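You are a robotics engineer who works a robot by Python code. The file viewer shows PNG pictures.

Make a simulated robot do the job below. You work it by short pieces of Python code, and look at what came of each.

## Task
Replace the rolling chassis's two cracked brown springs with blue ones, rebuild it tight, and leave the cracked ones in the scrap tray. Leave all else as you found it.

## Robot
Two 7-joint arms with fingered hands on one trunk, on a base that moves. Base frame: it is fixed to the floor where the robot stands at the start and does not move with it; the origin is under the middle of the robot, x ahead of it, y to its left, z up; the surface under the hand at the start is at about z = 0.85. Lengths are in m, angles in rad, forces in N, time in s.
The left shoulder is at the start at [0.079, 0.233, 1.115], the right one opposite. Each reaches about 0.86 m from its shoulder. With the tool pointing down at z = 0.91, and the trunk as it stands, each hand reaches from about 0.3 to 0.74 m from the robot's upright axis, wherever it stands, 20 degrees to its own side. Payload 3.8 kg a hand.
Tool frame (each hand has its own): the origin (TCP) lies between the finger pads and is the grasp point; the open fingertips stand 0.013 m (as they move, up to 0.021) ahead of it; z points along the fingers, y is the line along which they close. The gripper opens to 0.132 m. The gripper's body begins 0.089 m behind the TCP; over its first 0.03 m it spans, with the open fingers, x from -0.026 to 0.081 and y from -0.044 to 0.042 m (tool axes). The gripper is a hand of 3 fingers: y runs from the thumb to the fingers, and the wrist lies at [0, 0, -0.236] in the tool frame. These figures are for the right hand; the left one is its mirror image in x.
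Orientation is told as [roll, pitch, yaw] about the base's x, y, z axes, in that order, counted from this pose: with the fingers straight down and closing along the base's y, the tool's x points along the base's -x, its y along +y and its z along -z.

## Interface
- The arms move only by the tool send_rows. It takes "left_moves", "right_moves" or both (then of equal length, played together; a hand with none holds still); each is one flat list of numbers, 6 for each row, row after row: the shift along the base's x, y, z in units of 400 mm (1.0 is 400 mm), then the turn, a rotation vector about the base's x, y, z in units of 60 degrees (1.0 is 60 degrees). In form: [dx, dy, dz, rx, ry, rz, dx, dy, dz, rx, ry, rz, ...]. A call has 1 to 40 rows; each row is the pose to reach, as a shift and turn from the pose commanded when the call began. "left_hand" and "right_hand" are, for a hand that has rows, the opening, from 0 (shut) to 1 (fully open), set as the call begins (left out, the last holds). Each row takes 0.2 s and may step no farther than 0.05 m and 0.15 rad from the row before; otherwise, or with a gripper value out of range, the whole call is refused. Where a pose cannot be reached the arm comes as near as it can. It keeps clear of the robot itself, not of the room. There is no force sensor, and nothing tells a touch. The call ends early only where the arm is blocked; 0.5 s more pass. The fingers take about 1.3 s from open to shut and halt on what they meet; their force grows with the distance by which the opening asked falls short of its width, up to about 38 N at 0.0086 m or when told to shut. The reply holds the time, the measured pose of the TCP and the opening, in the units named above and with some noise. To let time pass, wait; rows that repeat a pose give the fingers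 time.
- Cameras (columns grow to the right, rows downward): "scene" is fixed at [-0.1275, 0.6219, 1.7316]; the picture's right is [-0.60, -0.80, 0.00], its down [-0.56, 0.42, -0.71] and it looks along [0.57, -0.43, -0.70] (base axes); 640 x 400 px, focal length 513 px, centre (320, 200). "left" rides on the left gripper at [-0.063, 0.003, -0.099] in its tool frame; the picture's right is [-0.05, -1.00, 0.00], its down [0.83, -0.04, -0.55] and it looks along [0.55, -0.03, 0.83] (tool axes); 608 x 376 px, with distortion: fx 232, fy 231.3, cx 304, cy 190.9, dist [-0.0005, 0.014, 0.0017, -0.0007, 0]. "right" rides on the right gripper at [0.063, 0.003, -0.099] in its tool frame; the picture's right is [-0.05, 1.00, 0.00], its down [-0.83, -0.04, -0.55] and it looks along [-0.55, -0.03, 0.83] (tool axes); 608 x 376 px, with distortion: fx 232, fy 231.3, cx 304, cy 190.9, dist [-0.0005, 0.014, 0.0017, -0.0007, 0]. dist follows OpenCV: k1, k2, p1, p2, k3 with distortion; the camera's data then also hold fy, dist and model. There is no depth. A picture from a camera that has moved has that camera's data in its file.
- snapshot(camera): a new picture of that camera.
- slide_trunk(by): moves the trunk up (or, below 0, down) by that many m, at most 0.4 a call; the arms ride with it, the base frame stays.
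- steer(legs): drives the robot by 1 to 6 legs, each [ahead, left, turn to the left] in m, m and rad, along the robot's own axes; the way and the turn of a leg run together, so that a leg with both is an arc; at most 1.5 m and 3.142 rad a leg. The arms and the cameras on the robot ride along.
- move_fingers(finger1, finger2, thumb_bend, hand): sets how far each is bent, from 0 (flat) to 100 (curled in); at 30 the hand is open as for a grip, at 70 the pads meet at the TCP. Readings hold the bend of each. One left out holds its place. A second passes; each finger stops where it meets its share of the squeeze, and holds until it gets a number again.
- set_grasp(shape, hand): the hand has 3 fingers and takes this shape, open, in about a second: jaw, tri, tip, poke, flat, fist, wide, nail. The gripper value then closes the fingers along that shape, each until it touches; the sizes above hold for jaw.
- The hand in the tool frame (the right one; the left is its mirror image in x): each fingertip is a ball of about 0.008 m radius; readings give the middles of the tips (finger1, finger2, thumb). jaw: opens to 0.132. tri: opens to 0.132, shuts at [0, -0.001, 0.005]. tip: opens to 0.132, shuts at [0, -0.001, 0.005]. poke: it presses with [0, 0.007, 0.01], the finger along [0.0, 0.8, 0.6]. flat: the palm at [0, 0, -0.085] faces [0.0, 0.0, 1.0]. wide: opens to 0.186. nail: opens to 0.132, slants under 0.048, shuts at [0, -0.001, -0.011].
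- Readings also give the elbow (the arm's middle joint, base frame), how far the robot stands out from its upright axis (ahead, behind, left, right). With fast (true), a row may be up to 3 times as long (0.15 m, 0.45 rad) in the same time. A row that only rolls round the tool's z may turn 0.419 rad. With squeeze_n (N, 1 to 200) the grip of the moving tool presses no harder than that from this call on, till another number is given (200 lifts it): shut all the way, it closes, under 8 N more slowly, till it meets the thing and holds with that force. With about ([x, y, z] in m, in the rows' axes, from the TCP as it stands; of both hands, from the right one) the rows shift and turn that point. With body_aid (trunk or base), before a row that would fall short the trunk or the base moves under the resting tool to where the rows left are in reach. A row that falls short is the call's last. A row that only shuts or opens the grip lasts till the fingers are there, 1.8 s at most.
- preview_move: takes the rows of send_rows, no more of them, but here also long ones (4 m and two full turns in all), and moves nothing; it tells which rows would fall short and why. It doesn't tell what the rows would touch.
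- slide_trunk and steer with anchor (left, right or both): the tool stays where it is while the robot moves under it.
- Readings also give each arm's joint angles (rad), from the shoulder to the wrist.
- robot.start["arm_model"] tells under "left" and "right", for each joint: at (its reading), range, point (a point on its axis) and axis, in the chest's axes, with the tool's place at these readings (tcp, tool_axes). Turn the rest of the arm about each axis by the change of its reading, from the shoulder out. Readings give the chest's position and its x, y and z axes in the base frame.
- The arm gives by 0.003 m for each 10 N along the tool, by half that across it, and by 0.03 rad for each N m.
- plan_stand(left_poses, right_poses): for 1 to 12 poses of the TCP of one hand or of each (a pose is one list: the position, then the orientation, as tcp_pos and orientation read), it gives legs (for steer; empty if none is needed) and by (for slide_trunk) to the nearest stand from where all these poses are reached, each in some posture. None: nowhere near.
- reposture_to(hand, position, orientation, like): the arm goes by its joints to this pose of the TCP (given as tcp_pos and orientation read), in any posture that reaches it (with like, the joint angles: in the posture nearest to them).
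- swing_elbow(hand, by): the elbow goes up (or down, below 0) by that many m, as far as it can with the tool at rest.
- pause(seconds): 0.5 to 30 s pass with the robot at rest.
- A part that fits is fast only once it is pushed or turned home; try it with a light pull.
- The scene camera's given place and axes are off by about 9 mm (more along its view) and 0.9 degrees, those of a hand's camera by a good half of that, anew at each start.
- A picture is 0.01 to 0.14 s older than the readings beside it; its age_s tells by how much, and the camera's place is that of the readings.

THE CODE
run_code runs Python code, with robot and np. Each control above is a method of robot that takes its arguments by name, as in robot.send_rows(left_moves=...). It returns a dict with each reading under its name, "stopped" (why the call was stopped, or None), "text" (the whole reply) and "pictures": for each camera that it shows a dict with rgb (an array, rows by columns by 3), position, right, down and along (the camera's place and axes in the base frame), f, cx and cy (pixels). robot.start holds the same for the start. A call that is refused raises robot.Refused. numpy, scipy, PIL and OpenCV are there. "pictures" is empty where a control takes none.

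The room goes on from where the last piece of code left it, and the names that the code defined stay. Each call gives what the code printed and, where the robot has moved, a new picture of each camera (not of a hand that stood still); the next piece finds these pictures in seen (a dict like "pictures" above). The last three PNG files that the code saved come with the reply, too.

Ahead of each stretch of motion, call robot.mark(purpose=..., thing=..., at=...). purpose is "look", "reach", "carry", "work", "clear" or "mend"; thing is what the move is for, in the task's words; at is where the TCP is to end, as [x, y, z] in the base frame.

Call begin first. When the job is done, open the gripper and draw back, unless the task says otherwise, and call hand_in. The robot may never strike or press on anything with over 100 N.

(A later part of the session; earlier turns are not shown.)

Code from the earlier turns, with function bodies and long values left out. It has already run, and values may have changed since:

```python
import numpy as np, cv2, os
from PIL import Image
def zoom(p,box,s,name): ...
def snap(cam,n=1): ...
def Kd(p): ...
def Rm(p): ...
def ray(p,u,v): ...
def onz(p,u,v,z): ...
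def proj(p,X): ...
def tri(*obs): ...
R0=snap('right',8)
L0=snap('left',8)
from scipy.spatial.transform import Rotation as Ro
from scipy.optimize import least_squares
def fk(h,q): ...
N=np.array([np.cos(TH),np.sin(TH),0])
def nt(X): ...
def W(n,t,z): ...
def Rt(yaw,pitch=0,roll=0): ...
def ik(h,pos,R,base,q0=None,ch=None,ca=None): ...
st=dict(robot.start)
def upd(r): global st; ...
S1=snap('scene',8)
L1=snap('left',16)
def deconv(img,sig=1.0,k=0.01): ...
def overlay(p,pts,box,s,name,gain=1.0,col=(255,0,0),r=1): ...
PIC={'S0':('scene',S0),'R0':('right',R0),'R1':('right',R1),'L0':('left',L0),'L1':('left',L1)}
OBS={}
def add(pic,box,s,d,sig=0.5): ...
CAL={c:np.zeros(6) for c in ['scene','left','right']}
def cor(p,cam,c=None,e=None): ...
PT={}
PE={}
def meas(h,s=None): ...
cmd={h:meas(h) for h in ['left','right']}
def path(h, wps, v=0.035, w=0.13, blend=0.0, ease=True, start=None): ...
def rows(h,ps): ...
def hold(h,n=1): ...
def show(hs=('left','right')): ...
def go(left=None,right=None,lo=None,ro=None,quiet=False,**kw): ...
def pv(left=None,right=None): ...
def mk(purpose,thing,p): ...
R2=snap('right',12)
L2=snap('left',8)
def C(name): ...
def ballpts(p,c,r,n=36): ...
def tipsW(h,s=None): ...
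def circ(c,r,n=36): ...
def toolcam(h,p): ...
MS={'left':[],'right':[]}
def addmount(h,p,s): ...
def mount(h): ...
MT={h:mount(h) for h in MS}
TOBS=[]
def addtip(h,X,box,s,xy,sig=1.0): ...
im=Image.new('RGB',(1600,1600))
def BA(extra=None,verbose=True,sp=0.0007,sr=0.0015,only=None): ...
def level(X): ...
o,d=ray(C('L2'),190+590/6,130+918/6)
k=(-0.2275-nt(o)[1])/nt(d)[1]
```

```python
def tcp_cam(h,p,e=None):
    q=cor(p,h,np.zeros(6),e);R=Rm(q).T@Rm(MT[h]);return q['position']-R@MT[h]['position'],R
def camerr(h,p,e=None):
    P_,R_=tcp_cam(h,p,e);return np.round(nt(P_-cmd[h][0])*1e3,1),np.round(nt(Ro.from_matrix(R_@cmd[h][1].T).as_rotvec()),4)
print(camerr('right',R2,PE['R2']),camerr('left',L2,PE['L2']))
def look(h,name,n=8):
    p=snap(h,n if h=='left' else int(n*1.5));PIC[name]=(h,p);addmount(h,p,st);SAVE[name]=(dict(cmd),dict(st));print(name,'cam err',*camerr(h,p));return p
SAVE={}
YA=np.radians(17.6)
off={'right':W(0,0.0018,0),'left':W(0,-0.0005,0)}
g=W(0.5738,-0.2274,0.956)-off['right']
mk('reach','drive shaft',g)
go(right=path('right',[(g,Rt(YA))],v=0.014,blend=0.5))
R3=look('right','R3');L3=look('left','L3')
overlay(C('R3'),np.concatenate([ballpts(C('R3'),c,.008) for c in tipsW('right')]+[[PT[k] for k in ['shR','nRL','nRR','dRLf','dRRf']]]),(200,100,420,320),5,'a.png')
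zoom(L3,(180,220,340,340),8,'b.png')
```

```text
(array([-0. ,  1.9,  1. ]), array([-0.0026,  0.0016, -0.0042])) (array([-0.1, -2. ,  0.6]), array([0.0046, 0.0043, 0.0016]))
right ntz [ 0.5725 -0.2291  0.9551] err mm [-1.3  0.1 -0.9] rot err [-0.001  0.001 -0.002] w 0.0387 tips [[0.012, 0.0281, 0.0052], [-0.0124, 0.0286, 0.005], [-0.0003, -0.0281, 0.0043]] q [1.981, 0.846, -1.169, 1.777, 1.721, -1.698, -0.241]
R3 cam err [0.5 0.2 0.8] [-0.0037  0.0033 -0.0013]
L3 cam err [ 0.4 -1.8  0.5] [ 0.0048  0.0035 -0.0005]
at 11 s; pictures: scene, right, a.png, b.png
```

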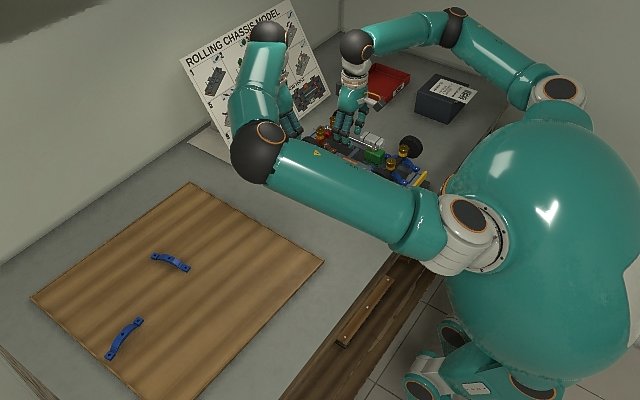

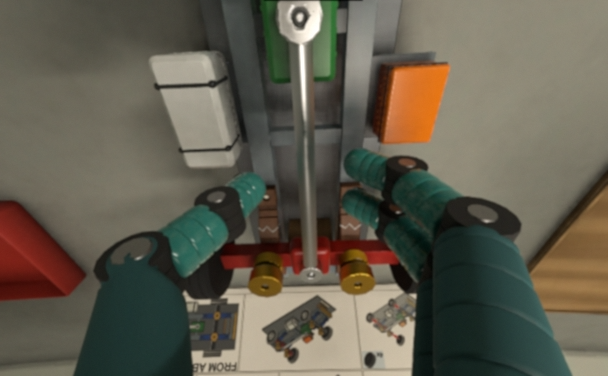

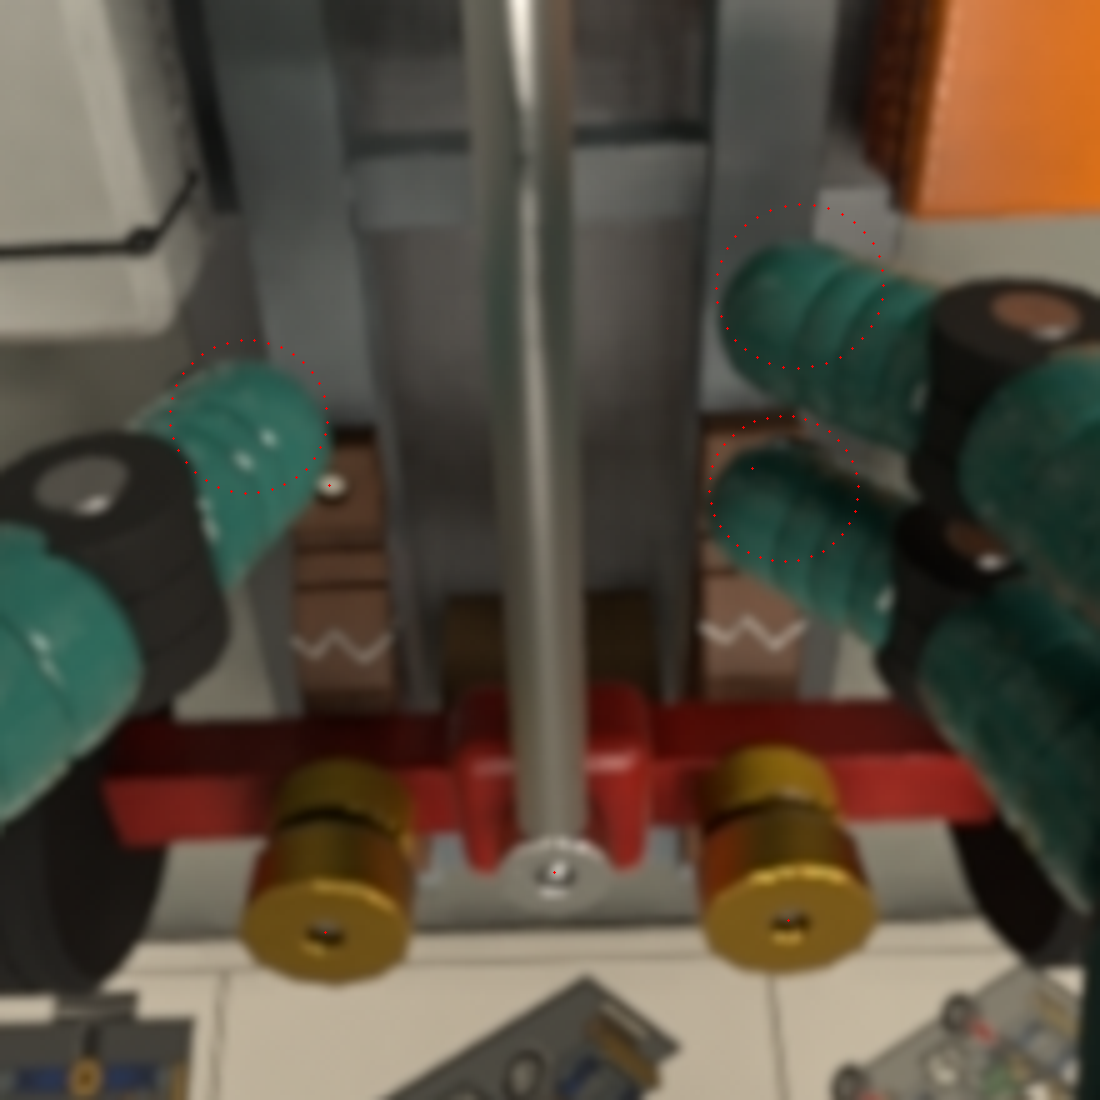

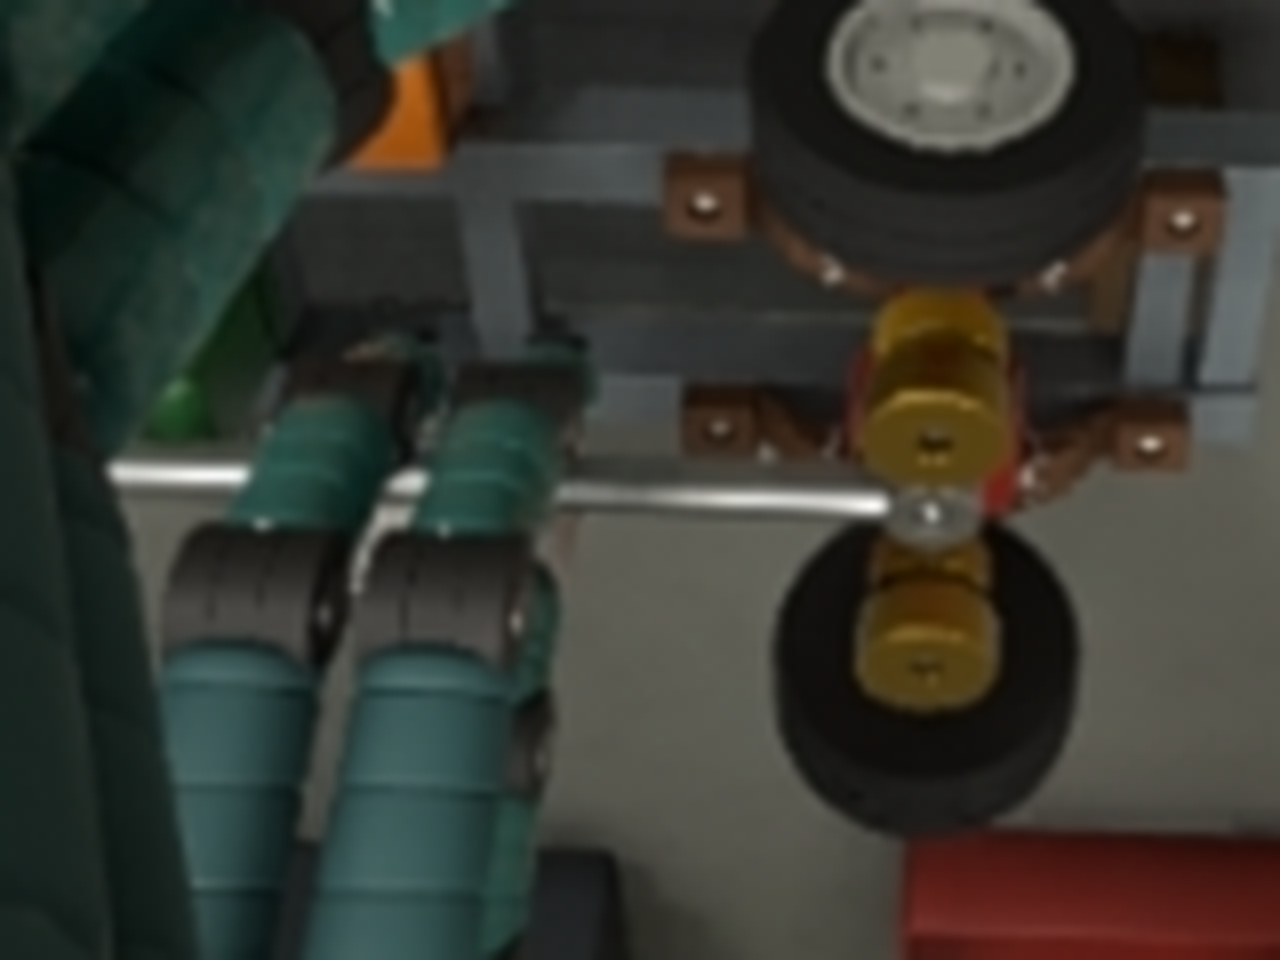

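```python
print(L2['position'],L3['position'],L2['right'],L3['right'])
g=cmd['right'][0]+W(0,0.0015,0)
go(right=[(g,Rt(YA))]*4,ro=0,squeeze_n=20)
R4=look('right','R4')
overlay(C('R4'),[PT[k] for k in ['shF','shR','nRL','nRR','dRLf','dRRf']],(200,0,420,320),4,'a.png')
```

```text
[0.6057 0.2173 1.1295] [0.6058 0.2173 1.1297] [ 0.9385  0.3452 -0.0029] [ 0.9395  0.3427 -0.0024]
right ntz [ 0.5734 -0.2269  0.9564] err mm [-0.4  0.8  0.4] rot err [-0.001  0.001 -0.002] w 0.0081 tips [[0.0119, 0.0129, 0.0054], [-0.0117, 0.013, 0.0049], [-0.0003, -0.0126, 0.0036]] q [1.983, 0.841, -1.169, 1.773, 1.721, -1.698, -0.239]
R4 cam err [ 0.5 -0.2  1.1] [-0.003   0.0043 -0.0025]
at 12 s; pictures: scene, right, a.png
```

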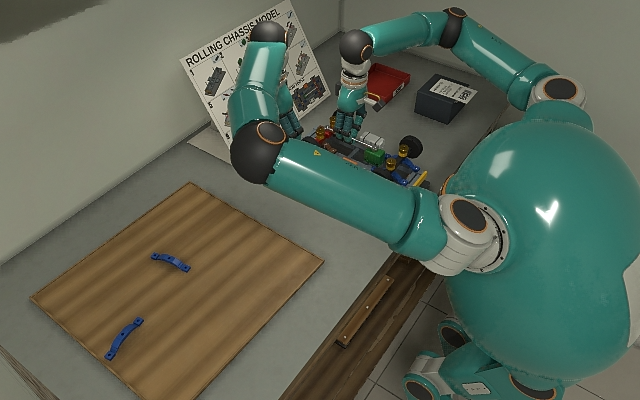

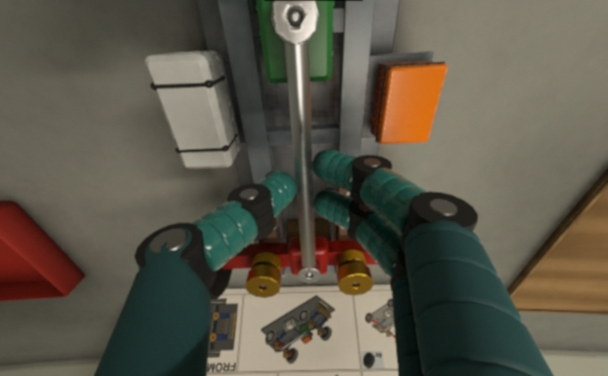

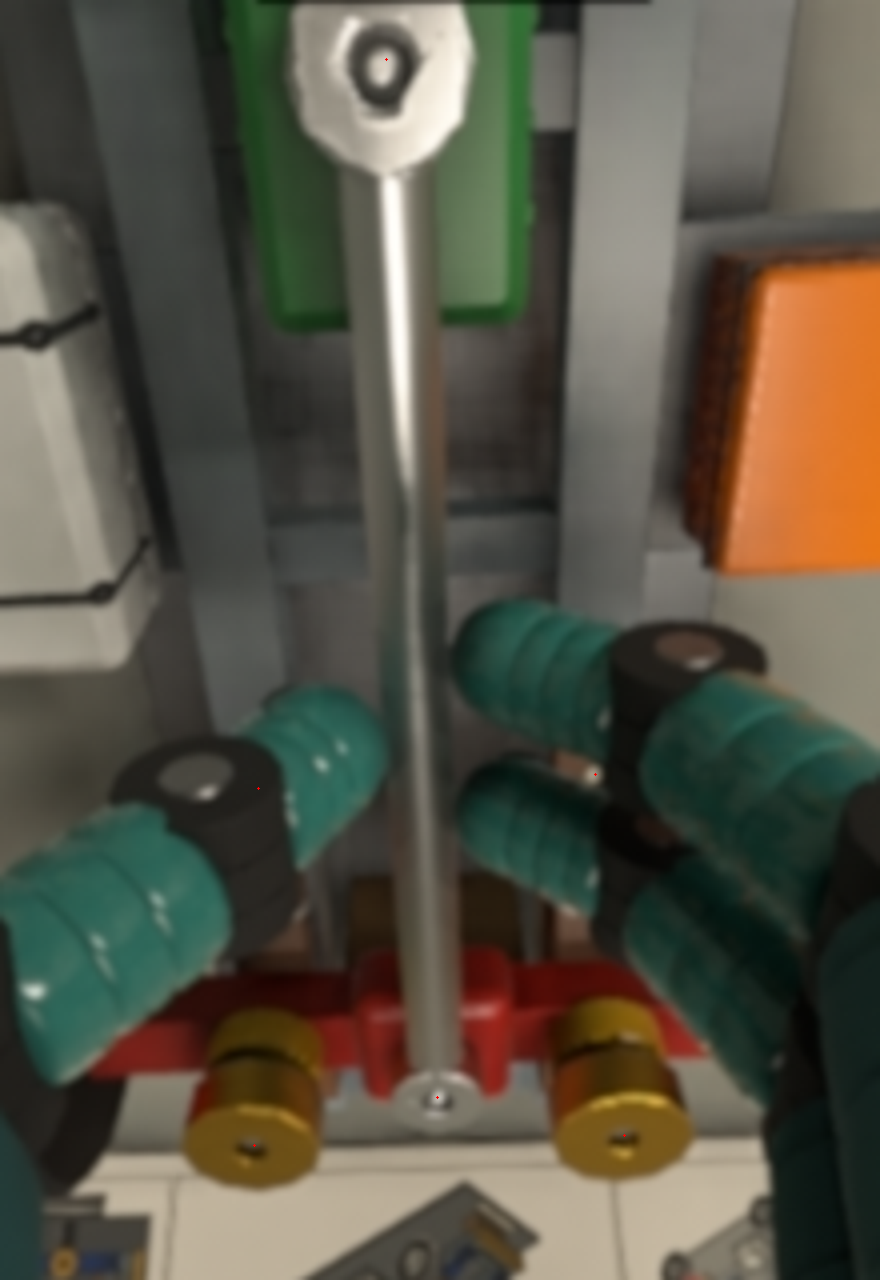

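```python
G={'shaft':cmd['right']}
g=cmd['right'][0]+W(0,0,0.025)
mk('work','drive shaft',g)
go(right=path('right',[(g-W(0,0,0.013),None,0.003),(g,None,0.006)],blend=0.4))
R5=look('right','R5');L5=look('left','L5')
overlay(C('R5'),[PT[k] for k in ['shF','shR','nRL','nRR','dRLf','dRRf']],(200,0,420,320),4,'a.png')
overlay(C('L5'),[PT[k] for k in ['shF','shR','nRL','nRR','dRLf','dRRf','dRLr','dRRr']],(180,220,340,340),8,'b.png')
```

```text
right ntz [ 0.5733 -0.2286  0.9813] err mm [-0.5 -0.9  0.3] rot err [-0.001  0.001 -0.002] w 0.0055 tips [[0.012, 0.0106, 0.0051], [-0.0121, 0.0103, 0.0054], [0.0002, -0.0089, 0.0032]] q [2.019, 0.845, -1.143, 1.751, 1.758, -1.738, -0.244]
R5 cam err [-0.4 -0.7  0. ] [-0.0022  0.0032 -0.0043]
L5 cam err [ 0.4 -1.8  0.5] [ 0.0049  0.0036 -0.0006]
at 14 s; pictures: scene, right, a.png, b.png
```

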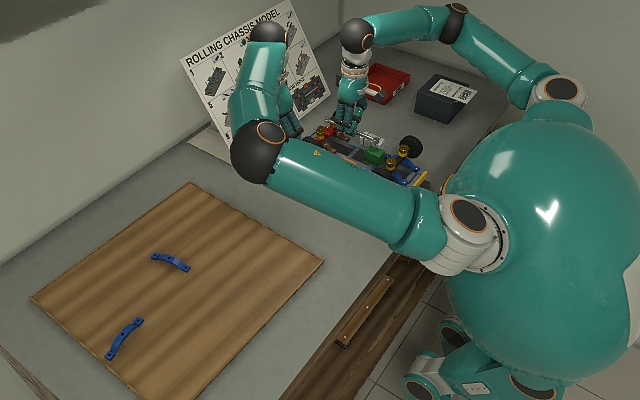

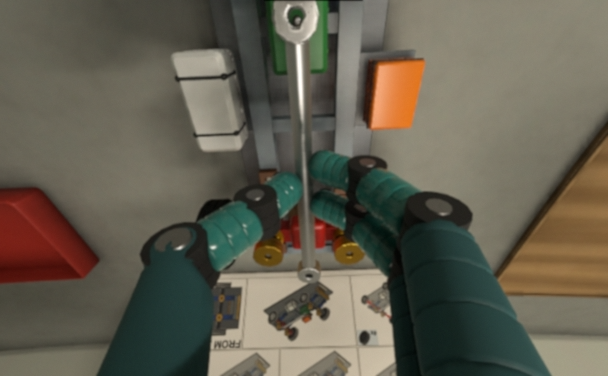

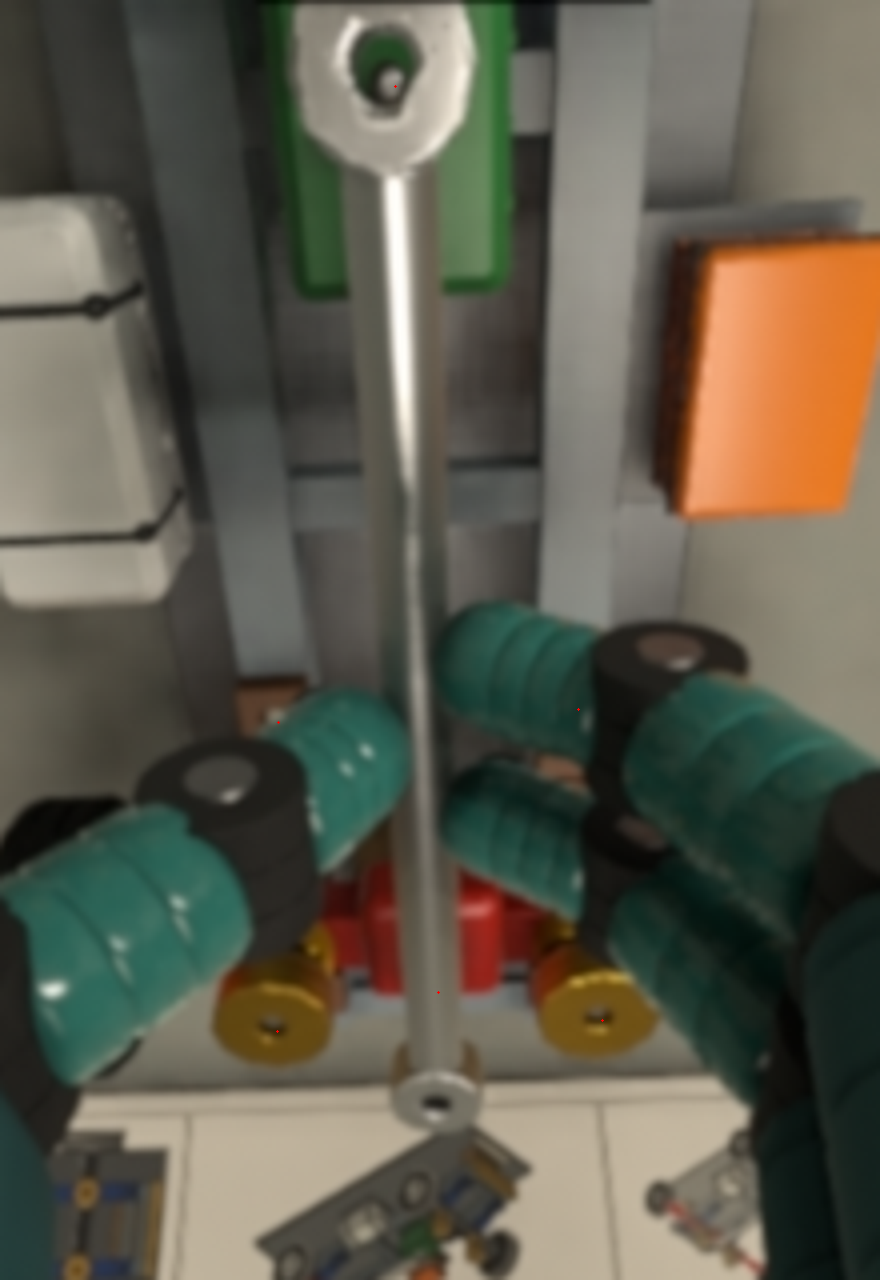

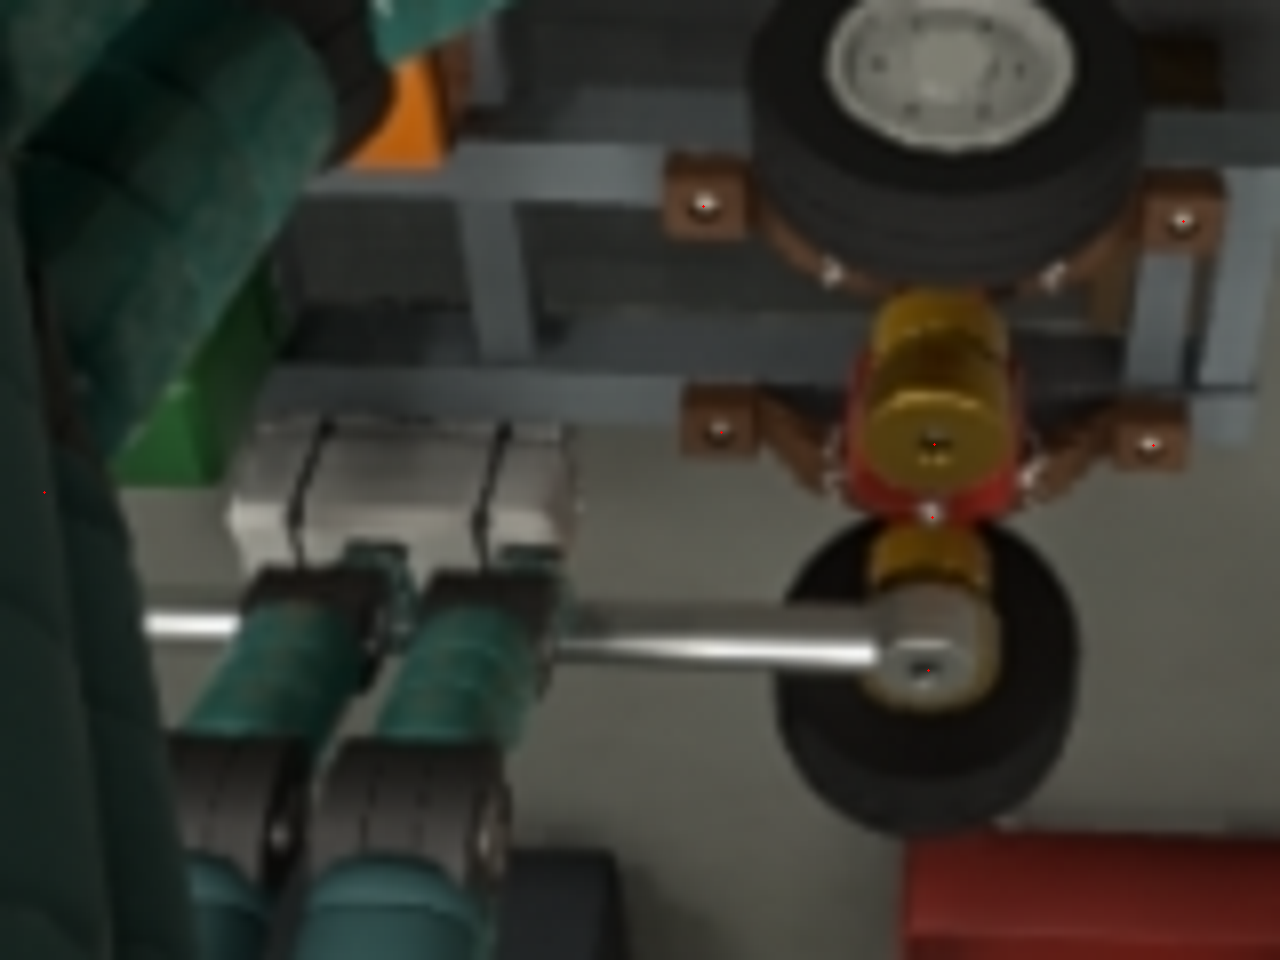

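```python
PIC['S1']=('scene',S1)
OBS.update({('R0','boxc'):(225.3,250.7,.7),('R1','boxc'):(178.7,132.7,.7),('S0','boxc'):(280+1076/8,90+175/8,1.),
 ('R0','shBR'):(306,313.3,.7),('R1','shBR'):(266,257.7,.7),('L2','shBR'):(366.7,316.3,.7),('S0','shBR'):(170+966/6,565/6,1.)})
add('R3',(200,100),5,dict(shR=(555,875),nRR=(326,935),nRL=(789,922),dRRf=(330,487),oRR=(912,212)))
add('R4',(200,0),4,dict(shF=(382,66),shR=(437,1100),nRR=(252,1148),nRL=(624,1138),dRLf=(594,775),oRR=(722,570),oFR=(762,268)))
add('R5',(200,0),4,dict(nRR=(273,1025),nRL=(597,1018),dRRf=(275,717),oRR=(686,513),oFR=(708,250),oRL=(845,510)))
add('L5',(180,220),8,dict(nRL=(934,443),dRLf=(705,204),dRLr=(1183,221),dRRf=(720,431),dRRr=(1149,444)))
BA(level,only=['boxc','shBR','shF','shR','nRL','nRR','dRLf','dRRf','dRLr','dRRr','pRL'])
def onplane(p,u,v,axis,val):
    o,d=ray(p,u,v);k=(val-nt(o)[axis])/nt(d)[axis];return nt(o+k*d)
c=C('L5')
print('eye top',onplane(c,180+925/8,220+668/8,1,-0.2275),'eye bottom edge',onplane(c,180+925/8,220+586/8,1,-0.2205))
c=C('R5')
print('eye top',onplane(c,200+436/4,1103/4,0,0.6438),'eye bottom corner',onplane(c,200+400/4,1043/4,0,0.6438-.0045))
c=C('L2')
print('plate edge top/bottom',onplane(c,190+900/6,130+434/6,1,-0.1625),onplane(c,190+900/6,130+420/6,1,-0.1625))
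c=C('L1')
print('plate corner top/bottom',onplane(c,460+258/8,20+107/8,1,-0.162),onplane(c,460+228/8,20+101/8,1,-0.162))
overlay(C('R3'),[],(230,230,400,310),8,'a.png',1.5)
```

```text
L0 rms 0.46 [ 0.3  0.3  0.1  0.3 -0.2 -0.2] [('oRL', [1.0, -1.2])]
L1 rms 0.3 [ 0.   0.2 -0.   0.3  0.1  0.5] []
L2 rms 0.2 [-0.4 -0.4  0.2 -0.6  0.1 -0.8] []
L5 rms 0.11 [ 0.1  0.   0.1 -0.1 -0.1  0.2] []
R0 rms 0.28 [ 0.3 -0.4  0.1 -0.2 -0.5 -1.2] []
R1 rms 0.23 [-0.4  0.8  0.1  1.   0.5  1. ] []
R2 rms 0.3 [ 0.5 -0.6 -1.1 -0.6 -0.4  0.2] []
R3 rms 0.15 [-0.3 -0.2 -0.1  0.2  0.4 -0.6] []
R4 rms 0.15 [-0.4 -0.  -0.2 -0.1  0.3 -0.1] []
R5 rms 0.43 [ 0.2  0.5  0.7  0.1 -0.5  0.8] [('oRR', [-1.1, 0.3])]
S0 rms 0.5 [-0.1 -0.  -0.  -0.   0.1 -0.2] [('nRL', [-0.2, 1.3]), ('dFLr', [2.0, 0.6])]
left tips [[-1.3, -0.4], [-1.0, 0.6], [2.6, 0.7], [1.5, -1.1], [1.9, 0.0], [-1.0, -0.5]]
right tips [[1.1, -0.4], [1.0, -0.7], [-2.4, 1.4], [0.1, -0.4], [-1.0, -0.0], [0.4, 0.4]]
{'scene': array([ 0.0039,  0.0038, -0.0007, -0.0028,  0.0128,  0.0034]), 'left': array([-0.0008, -0.0045, -0.0079, -0.0105, -0.0069, -0.0009]), 'right': array([-0.001 , -0.0034,  0.001 , -0.0055,  0.0069, -0.0073])}
boxc [ 0.555  -0.5496  0.8561] [2.4 2.  3.4]
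dRLf [ 0.6035 -0.1974  0.9186] [0.5 0.5 0.7]
dRLr [ 0.6836 -0.1964  0.9187] [0.6 0.8 0.8]
dRRf [ 0.6045 -0.2573  0.9187] [0.6 0.5 0.7]
dRRr [ 0.6842 -0.2564  0.9187] [0.8 0.7 0.8]
nRL [ 0.6436 -0.1969  0.9633] [0.5 0.5 0.6]
nRR [ 0.6443 -0.2568  0.9632] [0.7 0.5 0.7]
pRL [ 0.7121 -0.1621  0.8612] [0.8 1.  1.2]
shBR [ 0.8063 -0.48    0.8575] [2.4 1.4 2. ]
shF [ 0.5037 -0.2283  0.9551] [0.4 0.5 0.7]
shR [ 0.6439 -0.2267  0.9552] [0.6 0.5 0.7]
eye top [ 0.6438 -0.2275  0.9799] eye bottom edge [ 0.6432 -0.2205  0.9712]
eye top [ 0.6438 -0.227   0.9808] eye bottom corner [ 0.6393 -0.233   0.9718]
plate edge top/bottom [ 0.7017 -0.1625  0.8614] [ 0.7024 -0.1625  0.8556]
plate corner top/bottom [ 0.7119 -0.162   0.8622] [ 0.7128 -0.162   0.8545]
at 14 s; pictures: a.png
```

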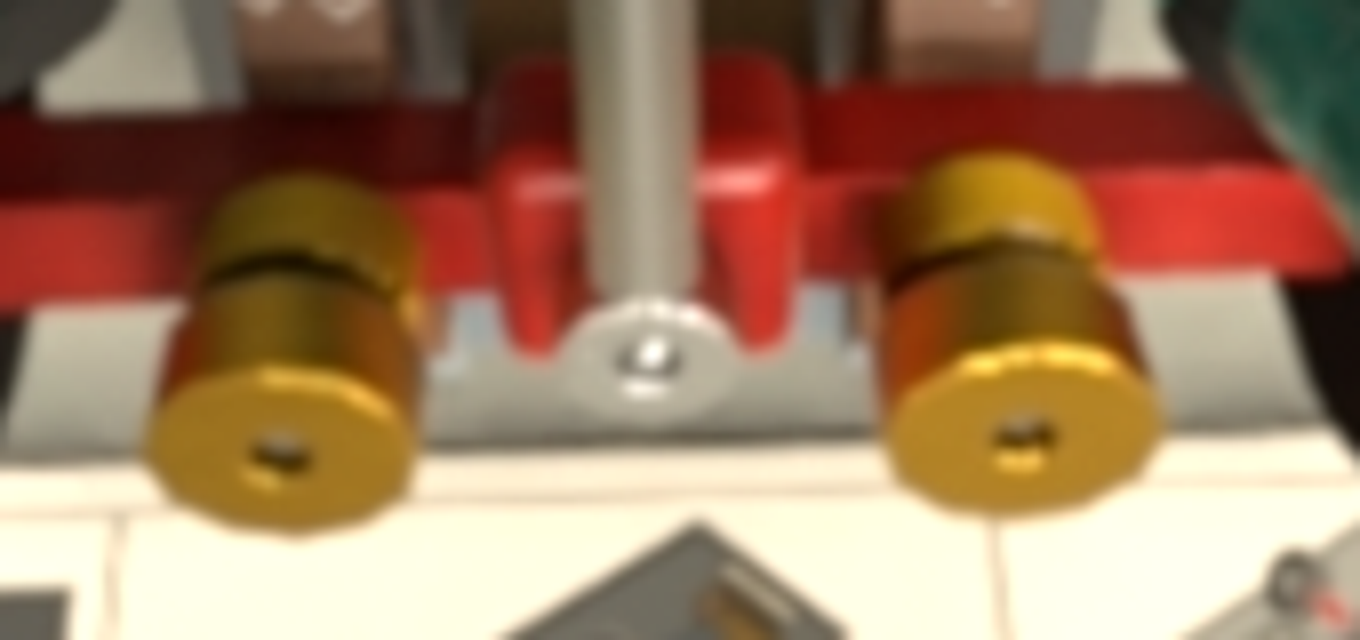

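```python
c=C('R3');f=lambda X,Y:(230+X/8,230+Y/8)
print('nut top edge',onplane(c,*f(288,368),0,0.6443-.011),'nut bottom',onplane(c,*f(300,268),0,0.6443-.0105))
print('spacer top edge',onplane(c,*f(300,252),0,0.6443-.009),'spacer bottom',onplane(c,*f(315,173),0,0.6443-.009))
for z in (0.938,0.940,0.942): print('axle top',z,onplane(c,*f(100,200),2,z),onplane(c,*f(100,303),2,z))
print('axle bottom',onplane(c,*f(100,110),0,0.638))
print('diff',onplane(c,*f(560,182),2,0.9455),onplane(c,*f(545,357),2,0.9455))
ZB=0.8555
shp=W(0.50,-0.41,ZB+0.0138)
pr=path('right',[(W(0.56,-0.30,0.992),None),(W(0.50,-0.41,0.96),None),(shp+W(0,0,0.012),None,0.03),(shp,None,0.005)],v=0.035,blend=0.6)
YL=YA+np.pi/2
pl=hold('left',3)+path('left',[(W(0.6436,-0.195,1.005),Rt(YL))],v=0.025,blend=0.7)
pv(pl,pr)
mk('carry','drive shaft',shp)
go(pl,pr)
R6=look('right','R6');L6=look('left','L6')
overlay(C('R6'),[],(200,0,420,320),3,'a.png')
overlay(C('L6'),[PT[k] for k in ['shF','shR','nRL','nRR','dRLf','dRRf','dRLr','dRRr']],(190,30,430,270),6,'b.png')
```

```text
nut top edge [ 0.6333 -0.2548  0.963 ] nut bottom [ 0.6338 -0.2552  0.9531]
spacer top edge [ 0.6353 -0.2558  0.9502] spacer bottom [ 0.6353 -0.2556  0.9417]
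axle top 0.938 [ 0.6424 -0.2767  0.938 ] [ 0.657  -0.2794  0.938 ]
axle top 0.94 [ 0.6401 -0.2759  0.94  ] [ 0.6544 -0.2785  0.94  ]
axle top 0.942 [ 0.6378 -0.275   0.942 ] [ 0.6519 -0.2775  0.942 ]
axle bottom [ 0.638  -0.2775  0.931 ]
diff [ 0.6328 -0.2338  0.9455] [ 0.6565 -0.2362  0.9455]
13 every row is in reach
left fingertips at the last pose, as now bent (base frame): [[0.637, 0.002, 1.0], [0.644, -0.021, 1.0], [0.706, 0.011, 1.0]]
right fingertips at the last pose, as now bent (base frame): [[0.583, -0.24, 0.864], [0.606, -0.233, 0.864], [0.6, -0.255, 0.866]]
left ntz [ 0.6436 -0.1961  1.0049] err mm [-0.  -1.1 -0.1] rot err [ 0.001 -0.002  0.   ] w 0.0513 tips [[-0.012, 0.0339, 0.0045], [0.012, 0.0342, 0.0044], [0.0007, -0.035, 0.0052]] q [2.304, 0.62, -1.524, 1.264, -1.18, 1.564, 1.173]
right ntz [ 0.4994 -0.4091  0.868 ] err mm [-0.6  0.9 -1.3] rot err [-0.001  0.001 -0.002] w 0.0049 tips [[0.012, 0.0106, 0.0051], [-0.0121, 0.0103, 0.0054], [0.0002, -0.0089, 0.0032]] q [1.588, 1.424, -1.136, 2.236, 1.606, -1.487, -0.433]
R6 cam err [-0.5 -0.8  0.6] [-0.0047  0.0044 -0.0034]
L6 cam err [-0.8 -2.9 -0.6] [0.0011 0.0005 0.0008]
at 17 s; pictures: scene, right, left, a.png, b.png
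```

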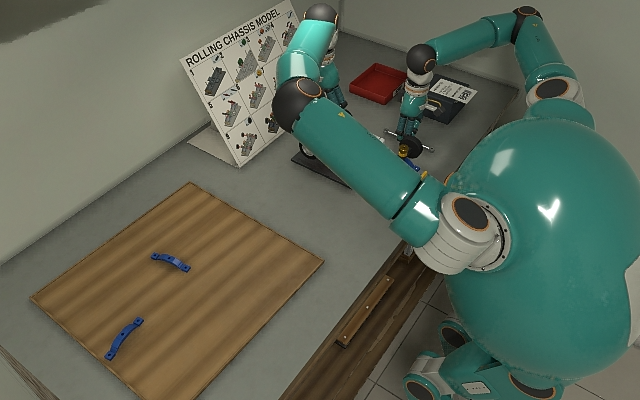

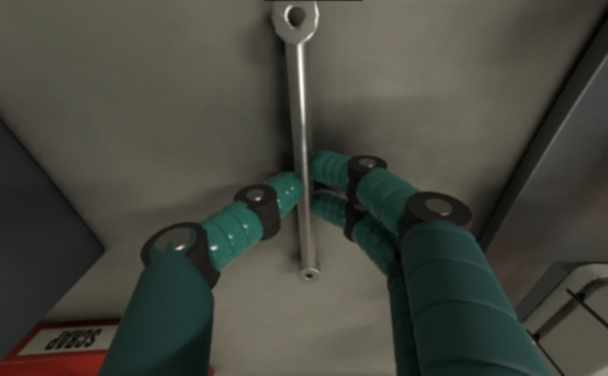

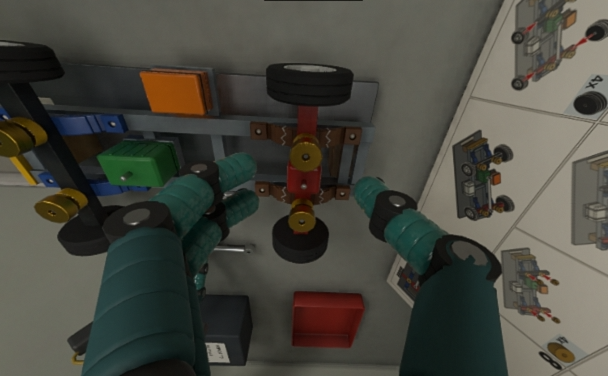

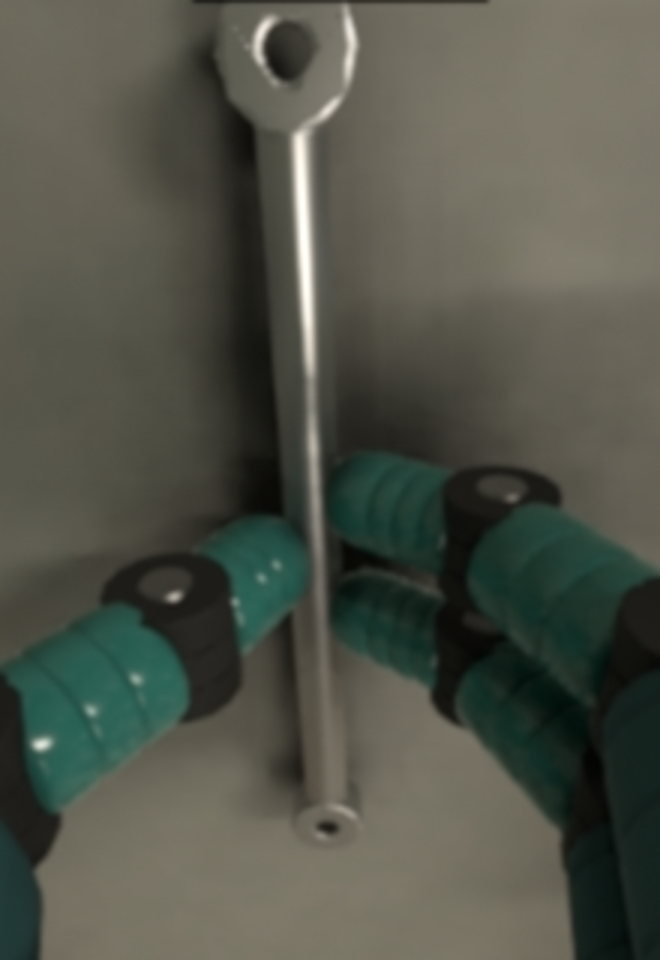

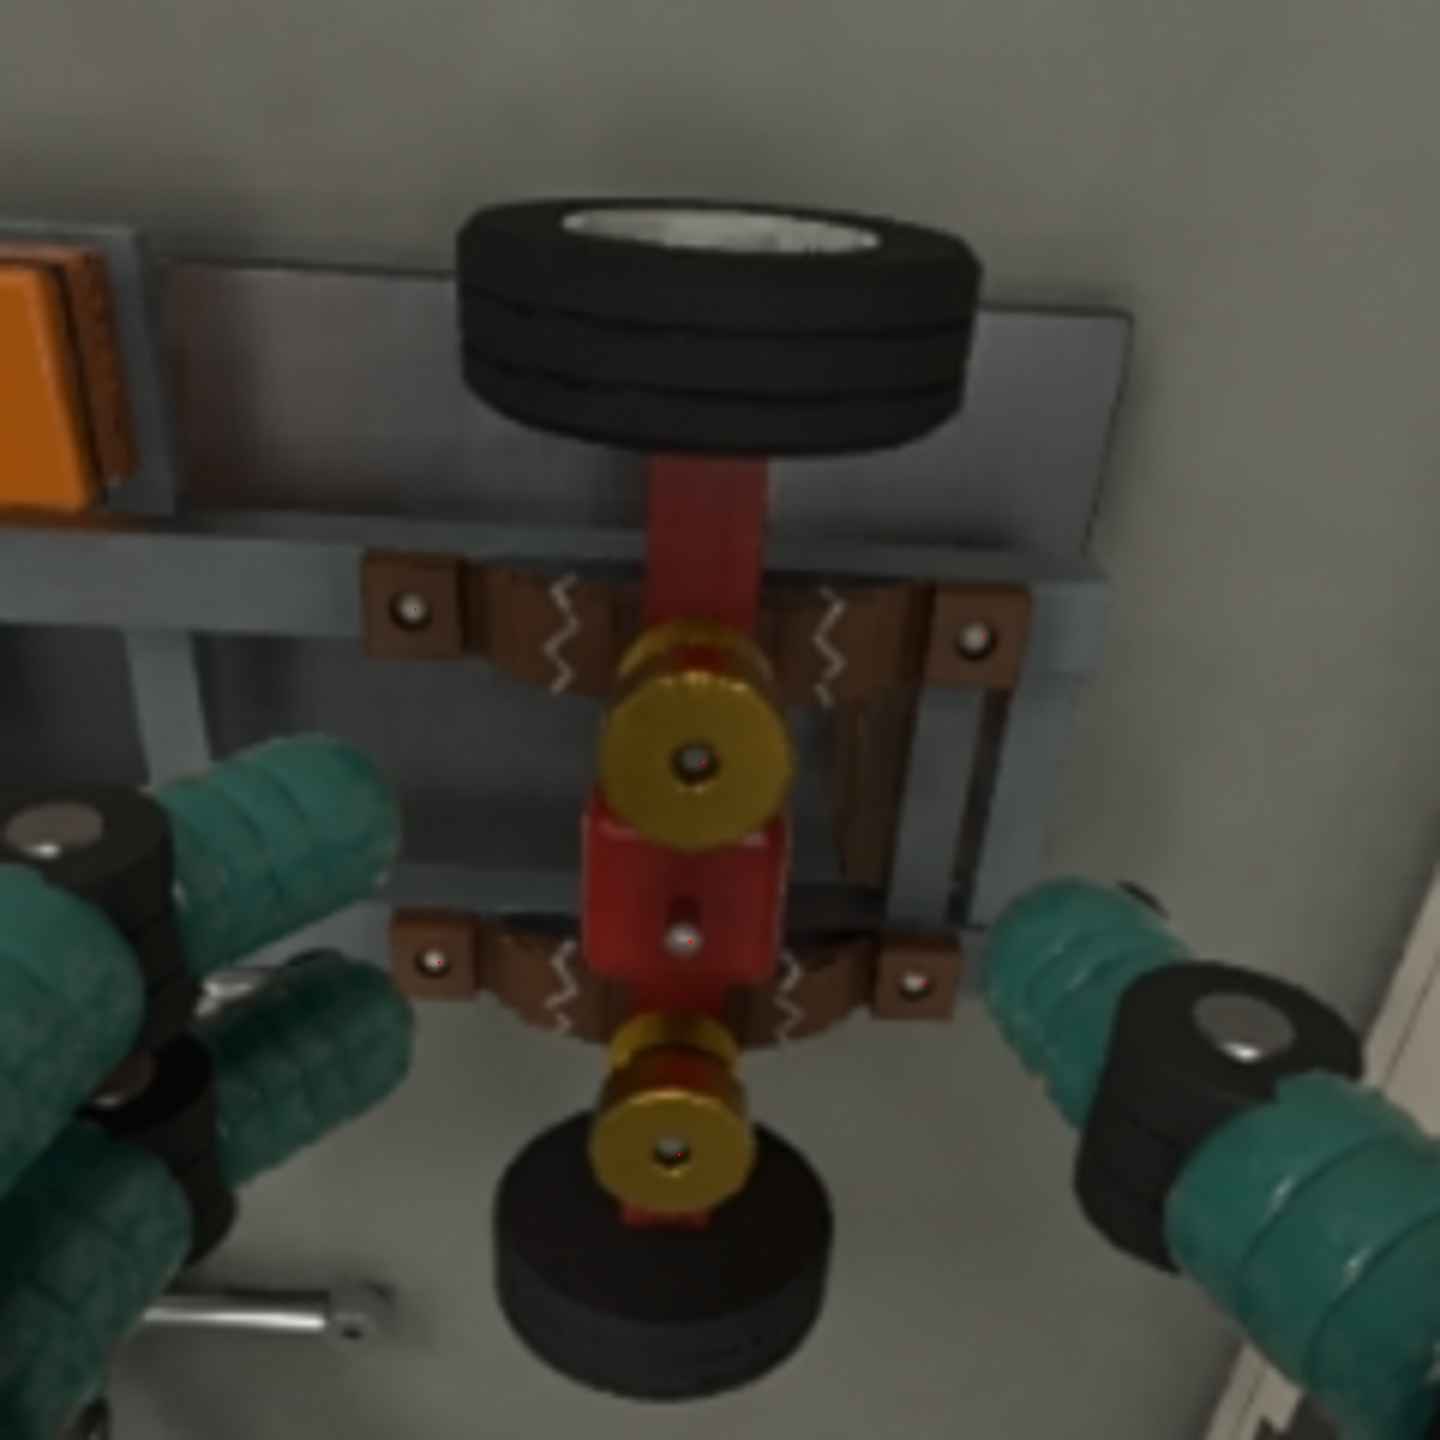

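```python
add('L6',(190,30),6,dict(nRL=(695,761),nRR=(671,1151),dRLf=(411,607),dRLr=(974,637),dRRf=(433,960),dRRr=(914,981),pRL=(1131,314),shR=(682,938)),0.4)
BA(level,False)
for k in ['nRL','nRR','shR','shF']: print(k,nt(PT[k]))
e,_=camerr('left',L6,PE['L6']);print(e,_,CAL)
off['left']=W(*(e*1e-3))*np.array([1,1,1])
nL=PT['nRL'].copy();nR=PT['nRR'].copy()
gl=nL+0.002*N+W(0,0,0.0005)-W(e[0]*1e-3,e[1]*1e-3*0.8,0)
mk('clear','drive shaft',cmd['right'][0])
g=cmd['right'][0]-W(0,0,0.0012)
G['shaft_down']=(g,Rt(YA))
go(right=[(g,Rt(YA))]*2,quiet=True)
pr=hold('right',3)+path('right',[(g+W(0,0,0.04),None,0.015),(W(0.58,-0.42,0.99),Rt(YA+0.5))],blend=0.6)
pl=path('left',[(gl,Rt(YL))],v=0.008,blend=0.6)
mk('reach','left rear nut',gl)
go(pl,pr,ro=0.25)
L7=look('left','L7');R7=look('right','R7')
overlay(C('L7'),[PT[k] for k in ['shF','shR','nRL','nRR','dRLf','dRRf','dRLr','dRRr']],(190,70,430,310),6,'b.png')
```

```text
nRL [ 0.6434 -0.197   0.9632]
nRR [ 0.644  -0.2568  0.9631]
shR [ 0.6437 -0.2268  0.9551]
shF [ 0.5036 -0.2282  0.955 ]
[-0.1 -2.9 -0.2] [0.0008 0.0002 0.0015] {'scene': array([ 0.0037,  0.0036, -0.0004, -0.003 ,  0.0129,  0.0042]), 'left': array([-0.0005, -0.0044, -0.0081, -0.0102, -0.0078, -0.0008]), 'right': array([-0.0009, -0.0034,  0.001 , -0.0046,  0.0068, -0.0066])}
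left ntz [ 0.6455 -0.1959  0.962 ] err mm [ 0.  -1.2 -1.7] rot err [ 0.001 -0.002  0.   ] w 0.0513 tips [[-0.012, 0.0339, 0.0045], [0.012, 0.0342, 0.0044], [0.0007, -0.035, 0.0052]] q [2.243, 0.616, -1.548, 1.306, -1.225, 1.494, 1.194]
right ntz [ 0.5794 -0.4206  0.9907] err mm [-0.6 -0.6  0.7] rot err [0.004 0.006 0.003] w 0.0334 tips [[0.0117, 0.0241, 0.0052], [-0.0124, 0.024, 0.0049], [0.0008, -0.026, 0.0035]] q [1.803, 1.316, -1.005, 1.843, 1.778, -1.78, -1.148]
L7 cam err [-0.1 -2.7 -1. ] [ 0.0001 -0.0009  0.0005]
R7 cam err [ 0.5 -1.4  1.3] [0.0011 0.0077 0.0023]
at 20 s; pictures: scene, right, left, b.png
```

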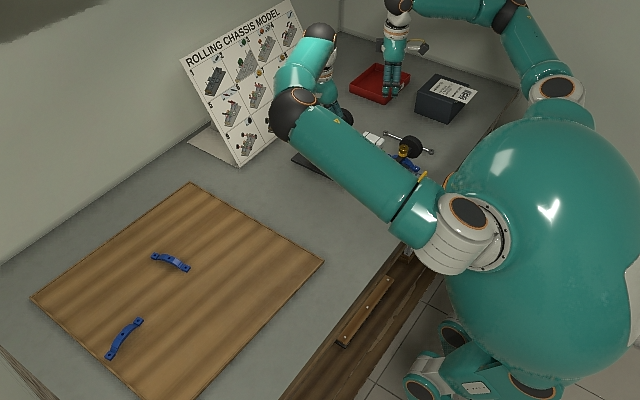

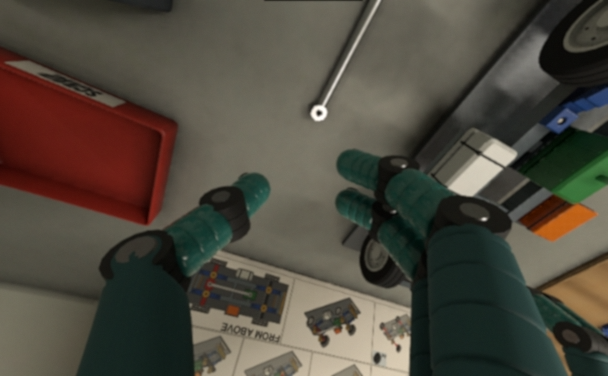

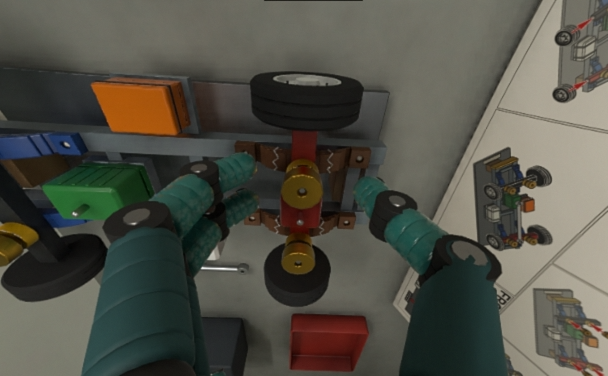

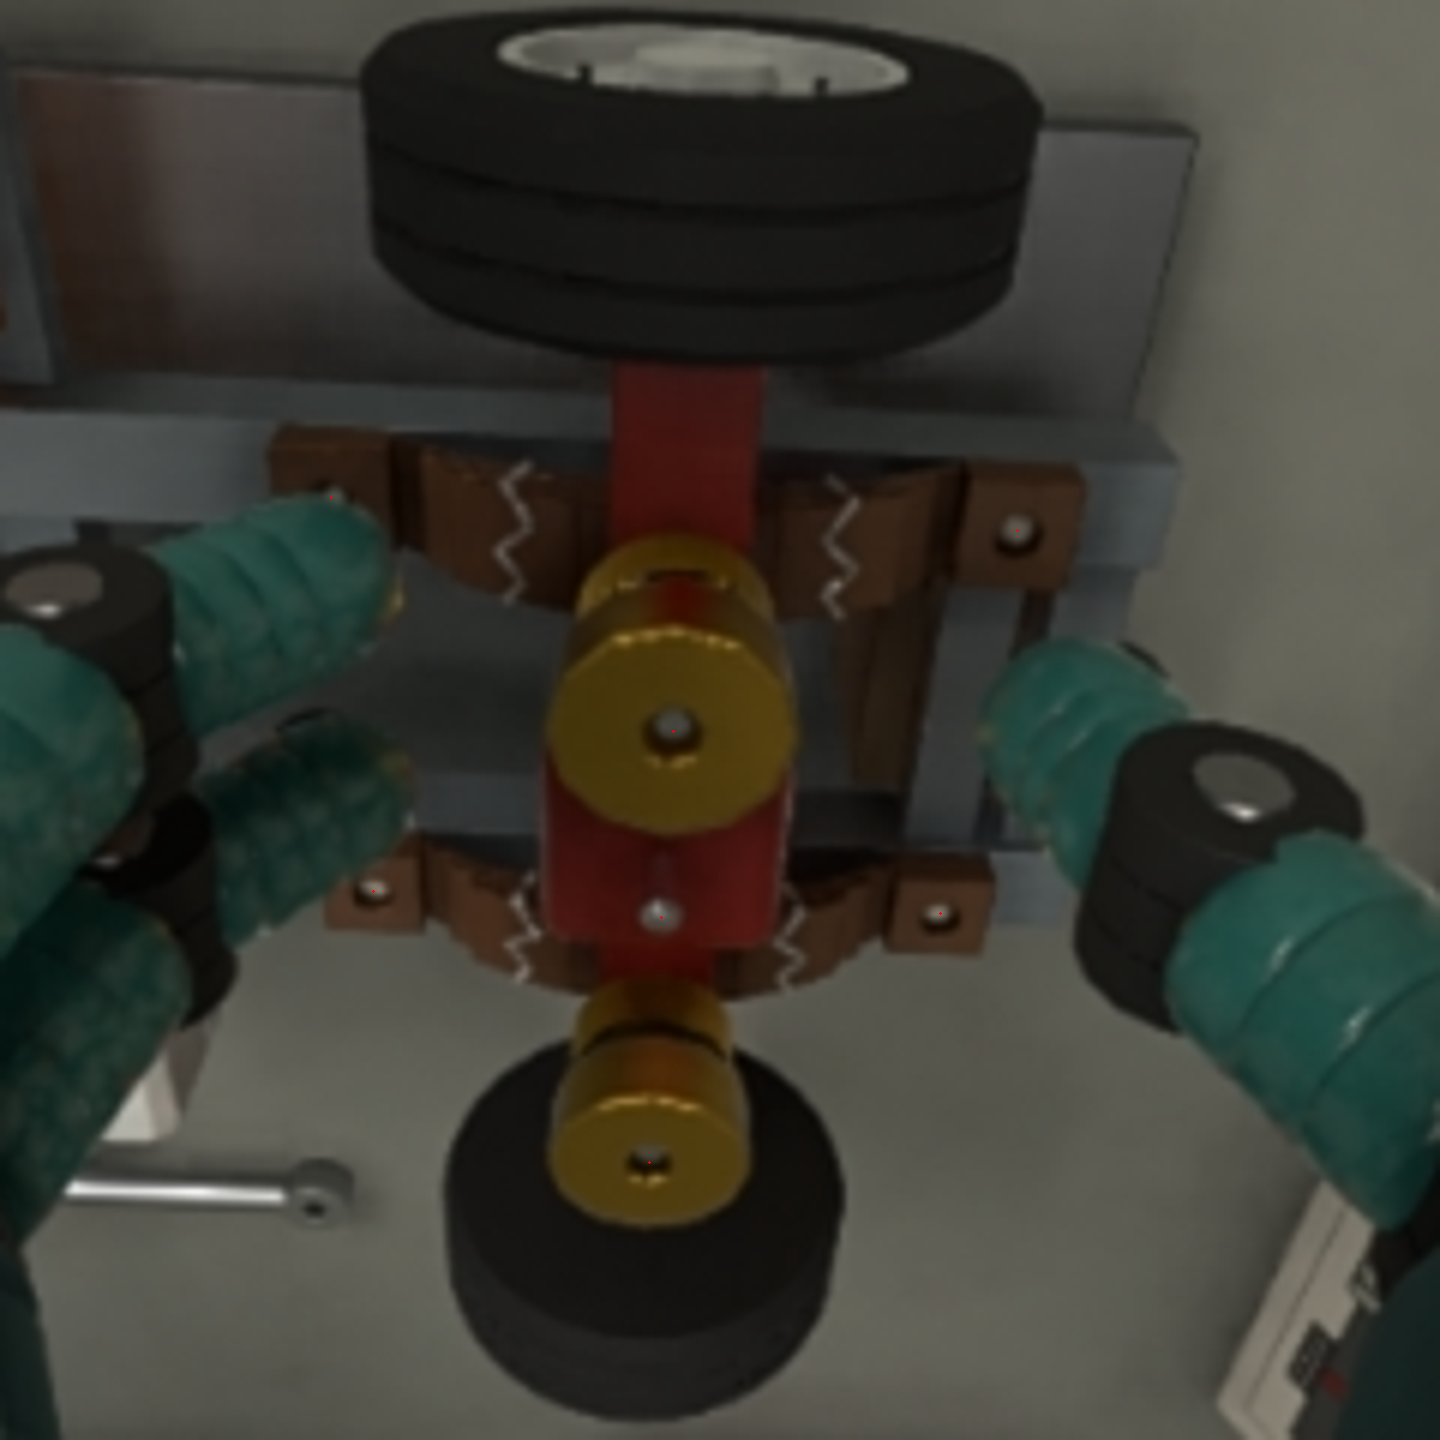

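```python
go(left=hold('left',1),lo=0,squeeze_n=15)
L8=look('left','L8');G['nutL']=cmd['left']
g=cmd['left'][0]+W(0,0,0.007)
mk('work','left rear nut',g)
go(left=path('left',[(g,None,0.002)]))
L9=look('left','L9')
K5=['shF','shR','nRL','nRR','dRLf','dRRf','dRLr','dRRr']
overlay(C('L8'),[PT[k] for k in K5],(220,110,400,290),6,'a.png')
overlay(C('L9'),[PT[k] for k in K5],(220,110,400,290),6,'b.png')
```

```text
left ntz [ 0.6454 -0.1957  0.962 ] err mm [-0.2 -1.1 -1.7] rot err [ 0.001 -0.002  0.   ] w 0.0135 tips [[-0.0124, 0.0141, 0.0053], [0.0117, 0.017, 0.0052], [0.0005, -0.016, 0.004]] q [2.243, 0.616, -1.548, 1.306, -1.225, 1.494, 1.194]
L8 cam err [-0.3 -2.5 -1. ] [ 0.0001 -0.0004  0.0006]
left ntz [ 0.6451 -0.1949  0.9712] err mm [-0.4 -0.3  0.5] rot err [-0.001 -0.002  0.   ] w 0.0126 tips [[-0.0121, 0.0117, 0.0033], [0.0118, 0.0122, 0.0039], [-0.0003, -0.0091, -0.0002]] q [2.253, 0.618, -1.541, 1.299, -1.218, 1.504, 1.189]
L9 cam err [-1.5 -2.4 -0.3] [-0.0022 -0.0007  0.0002]
at 23 s; pictures: scene, left, a.png, b.png
```

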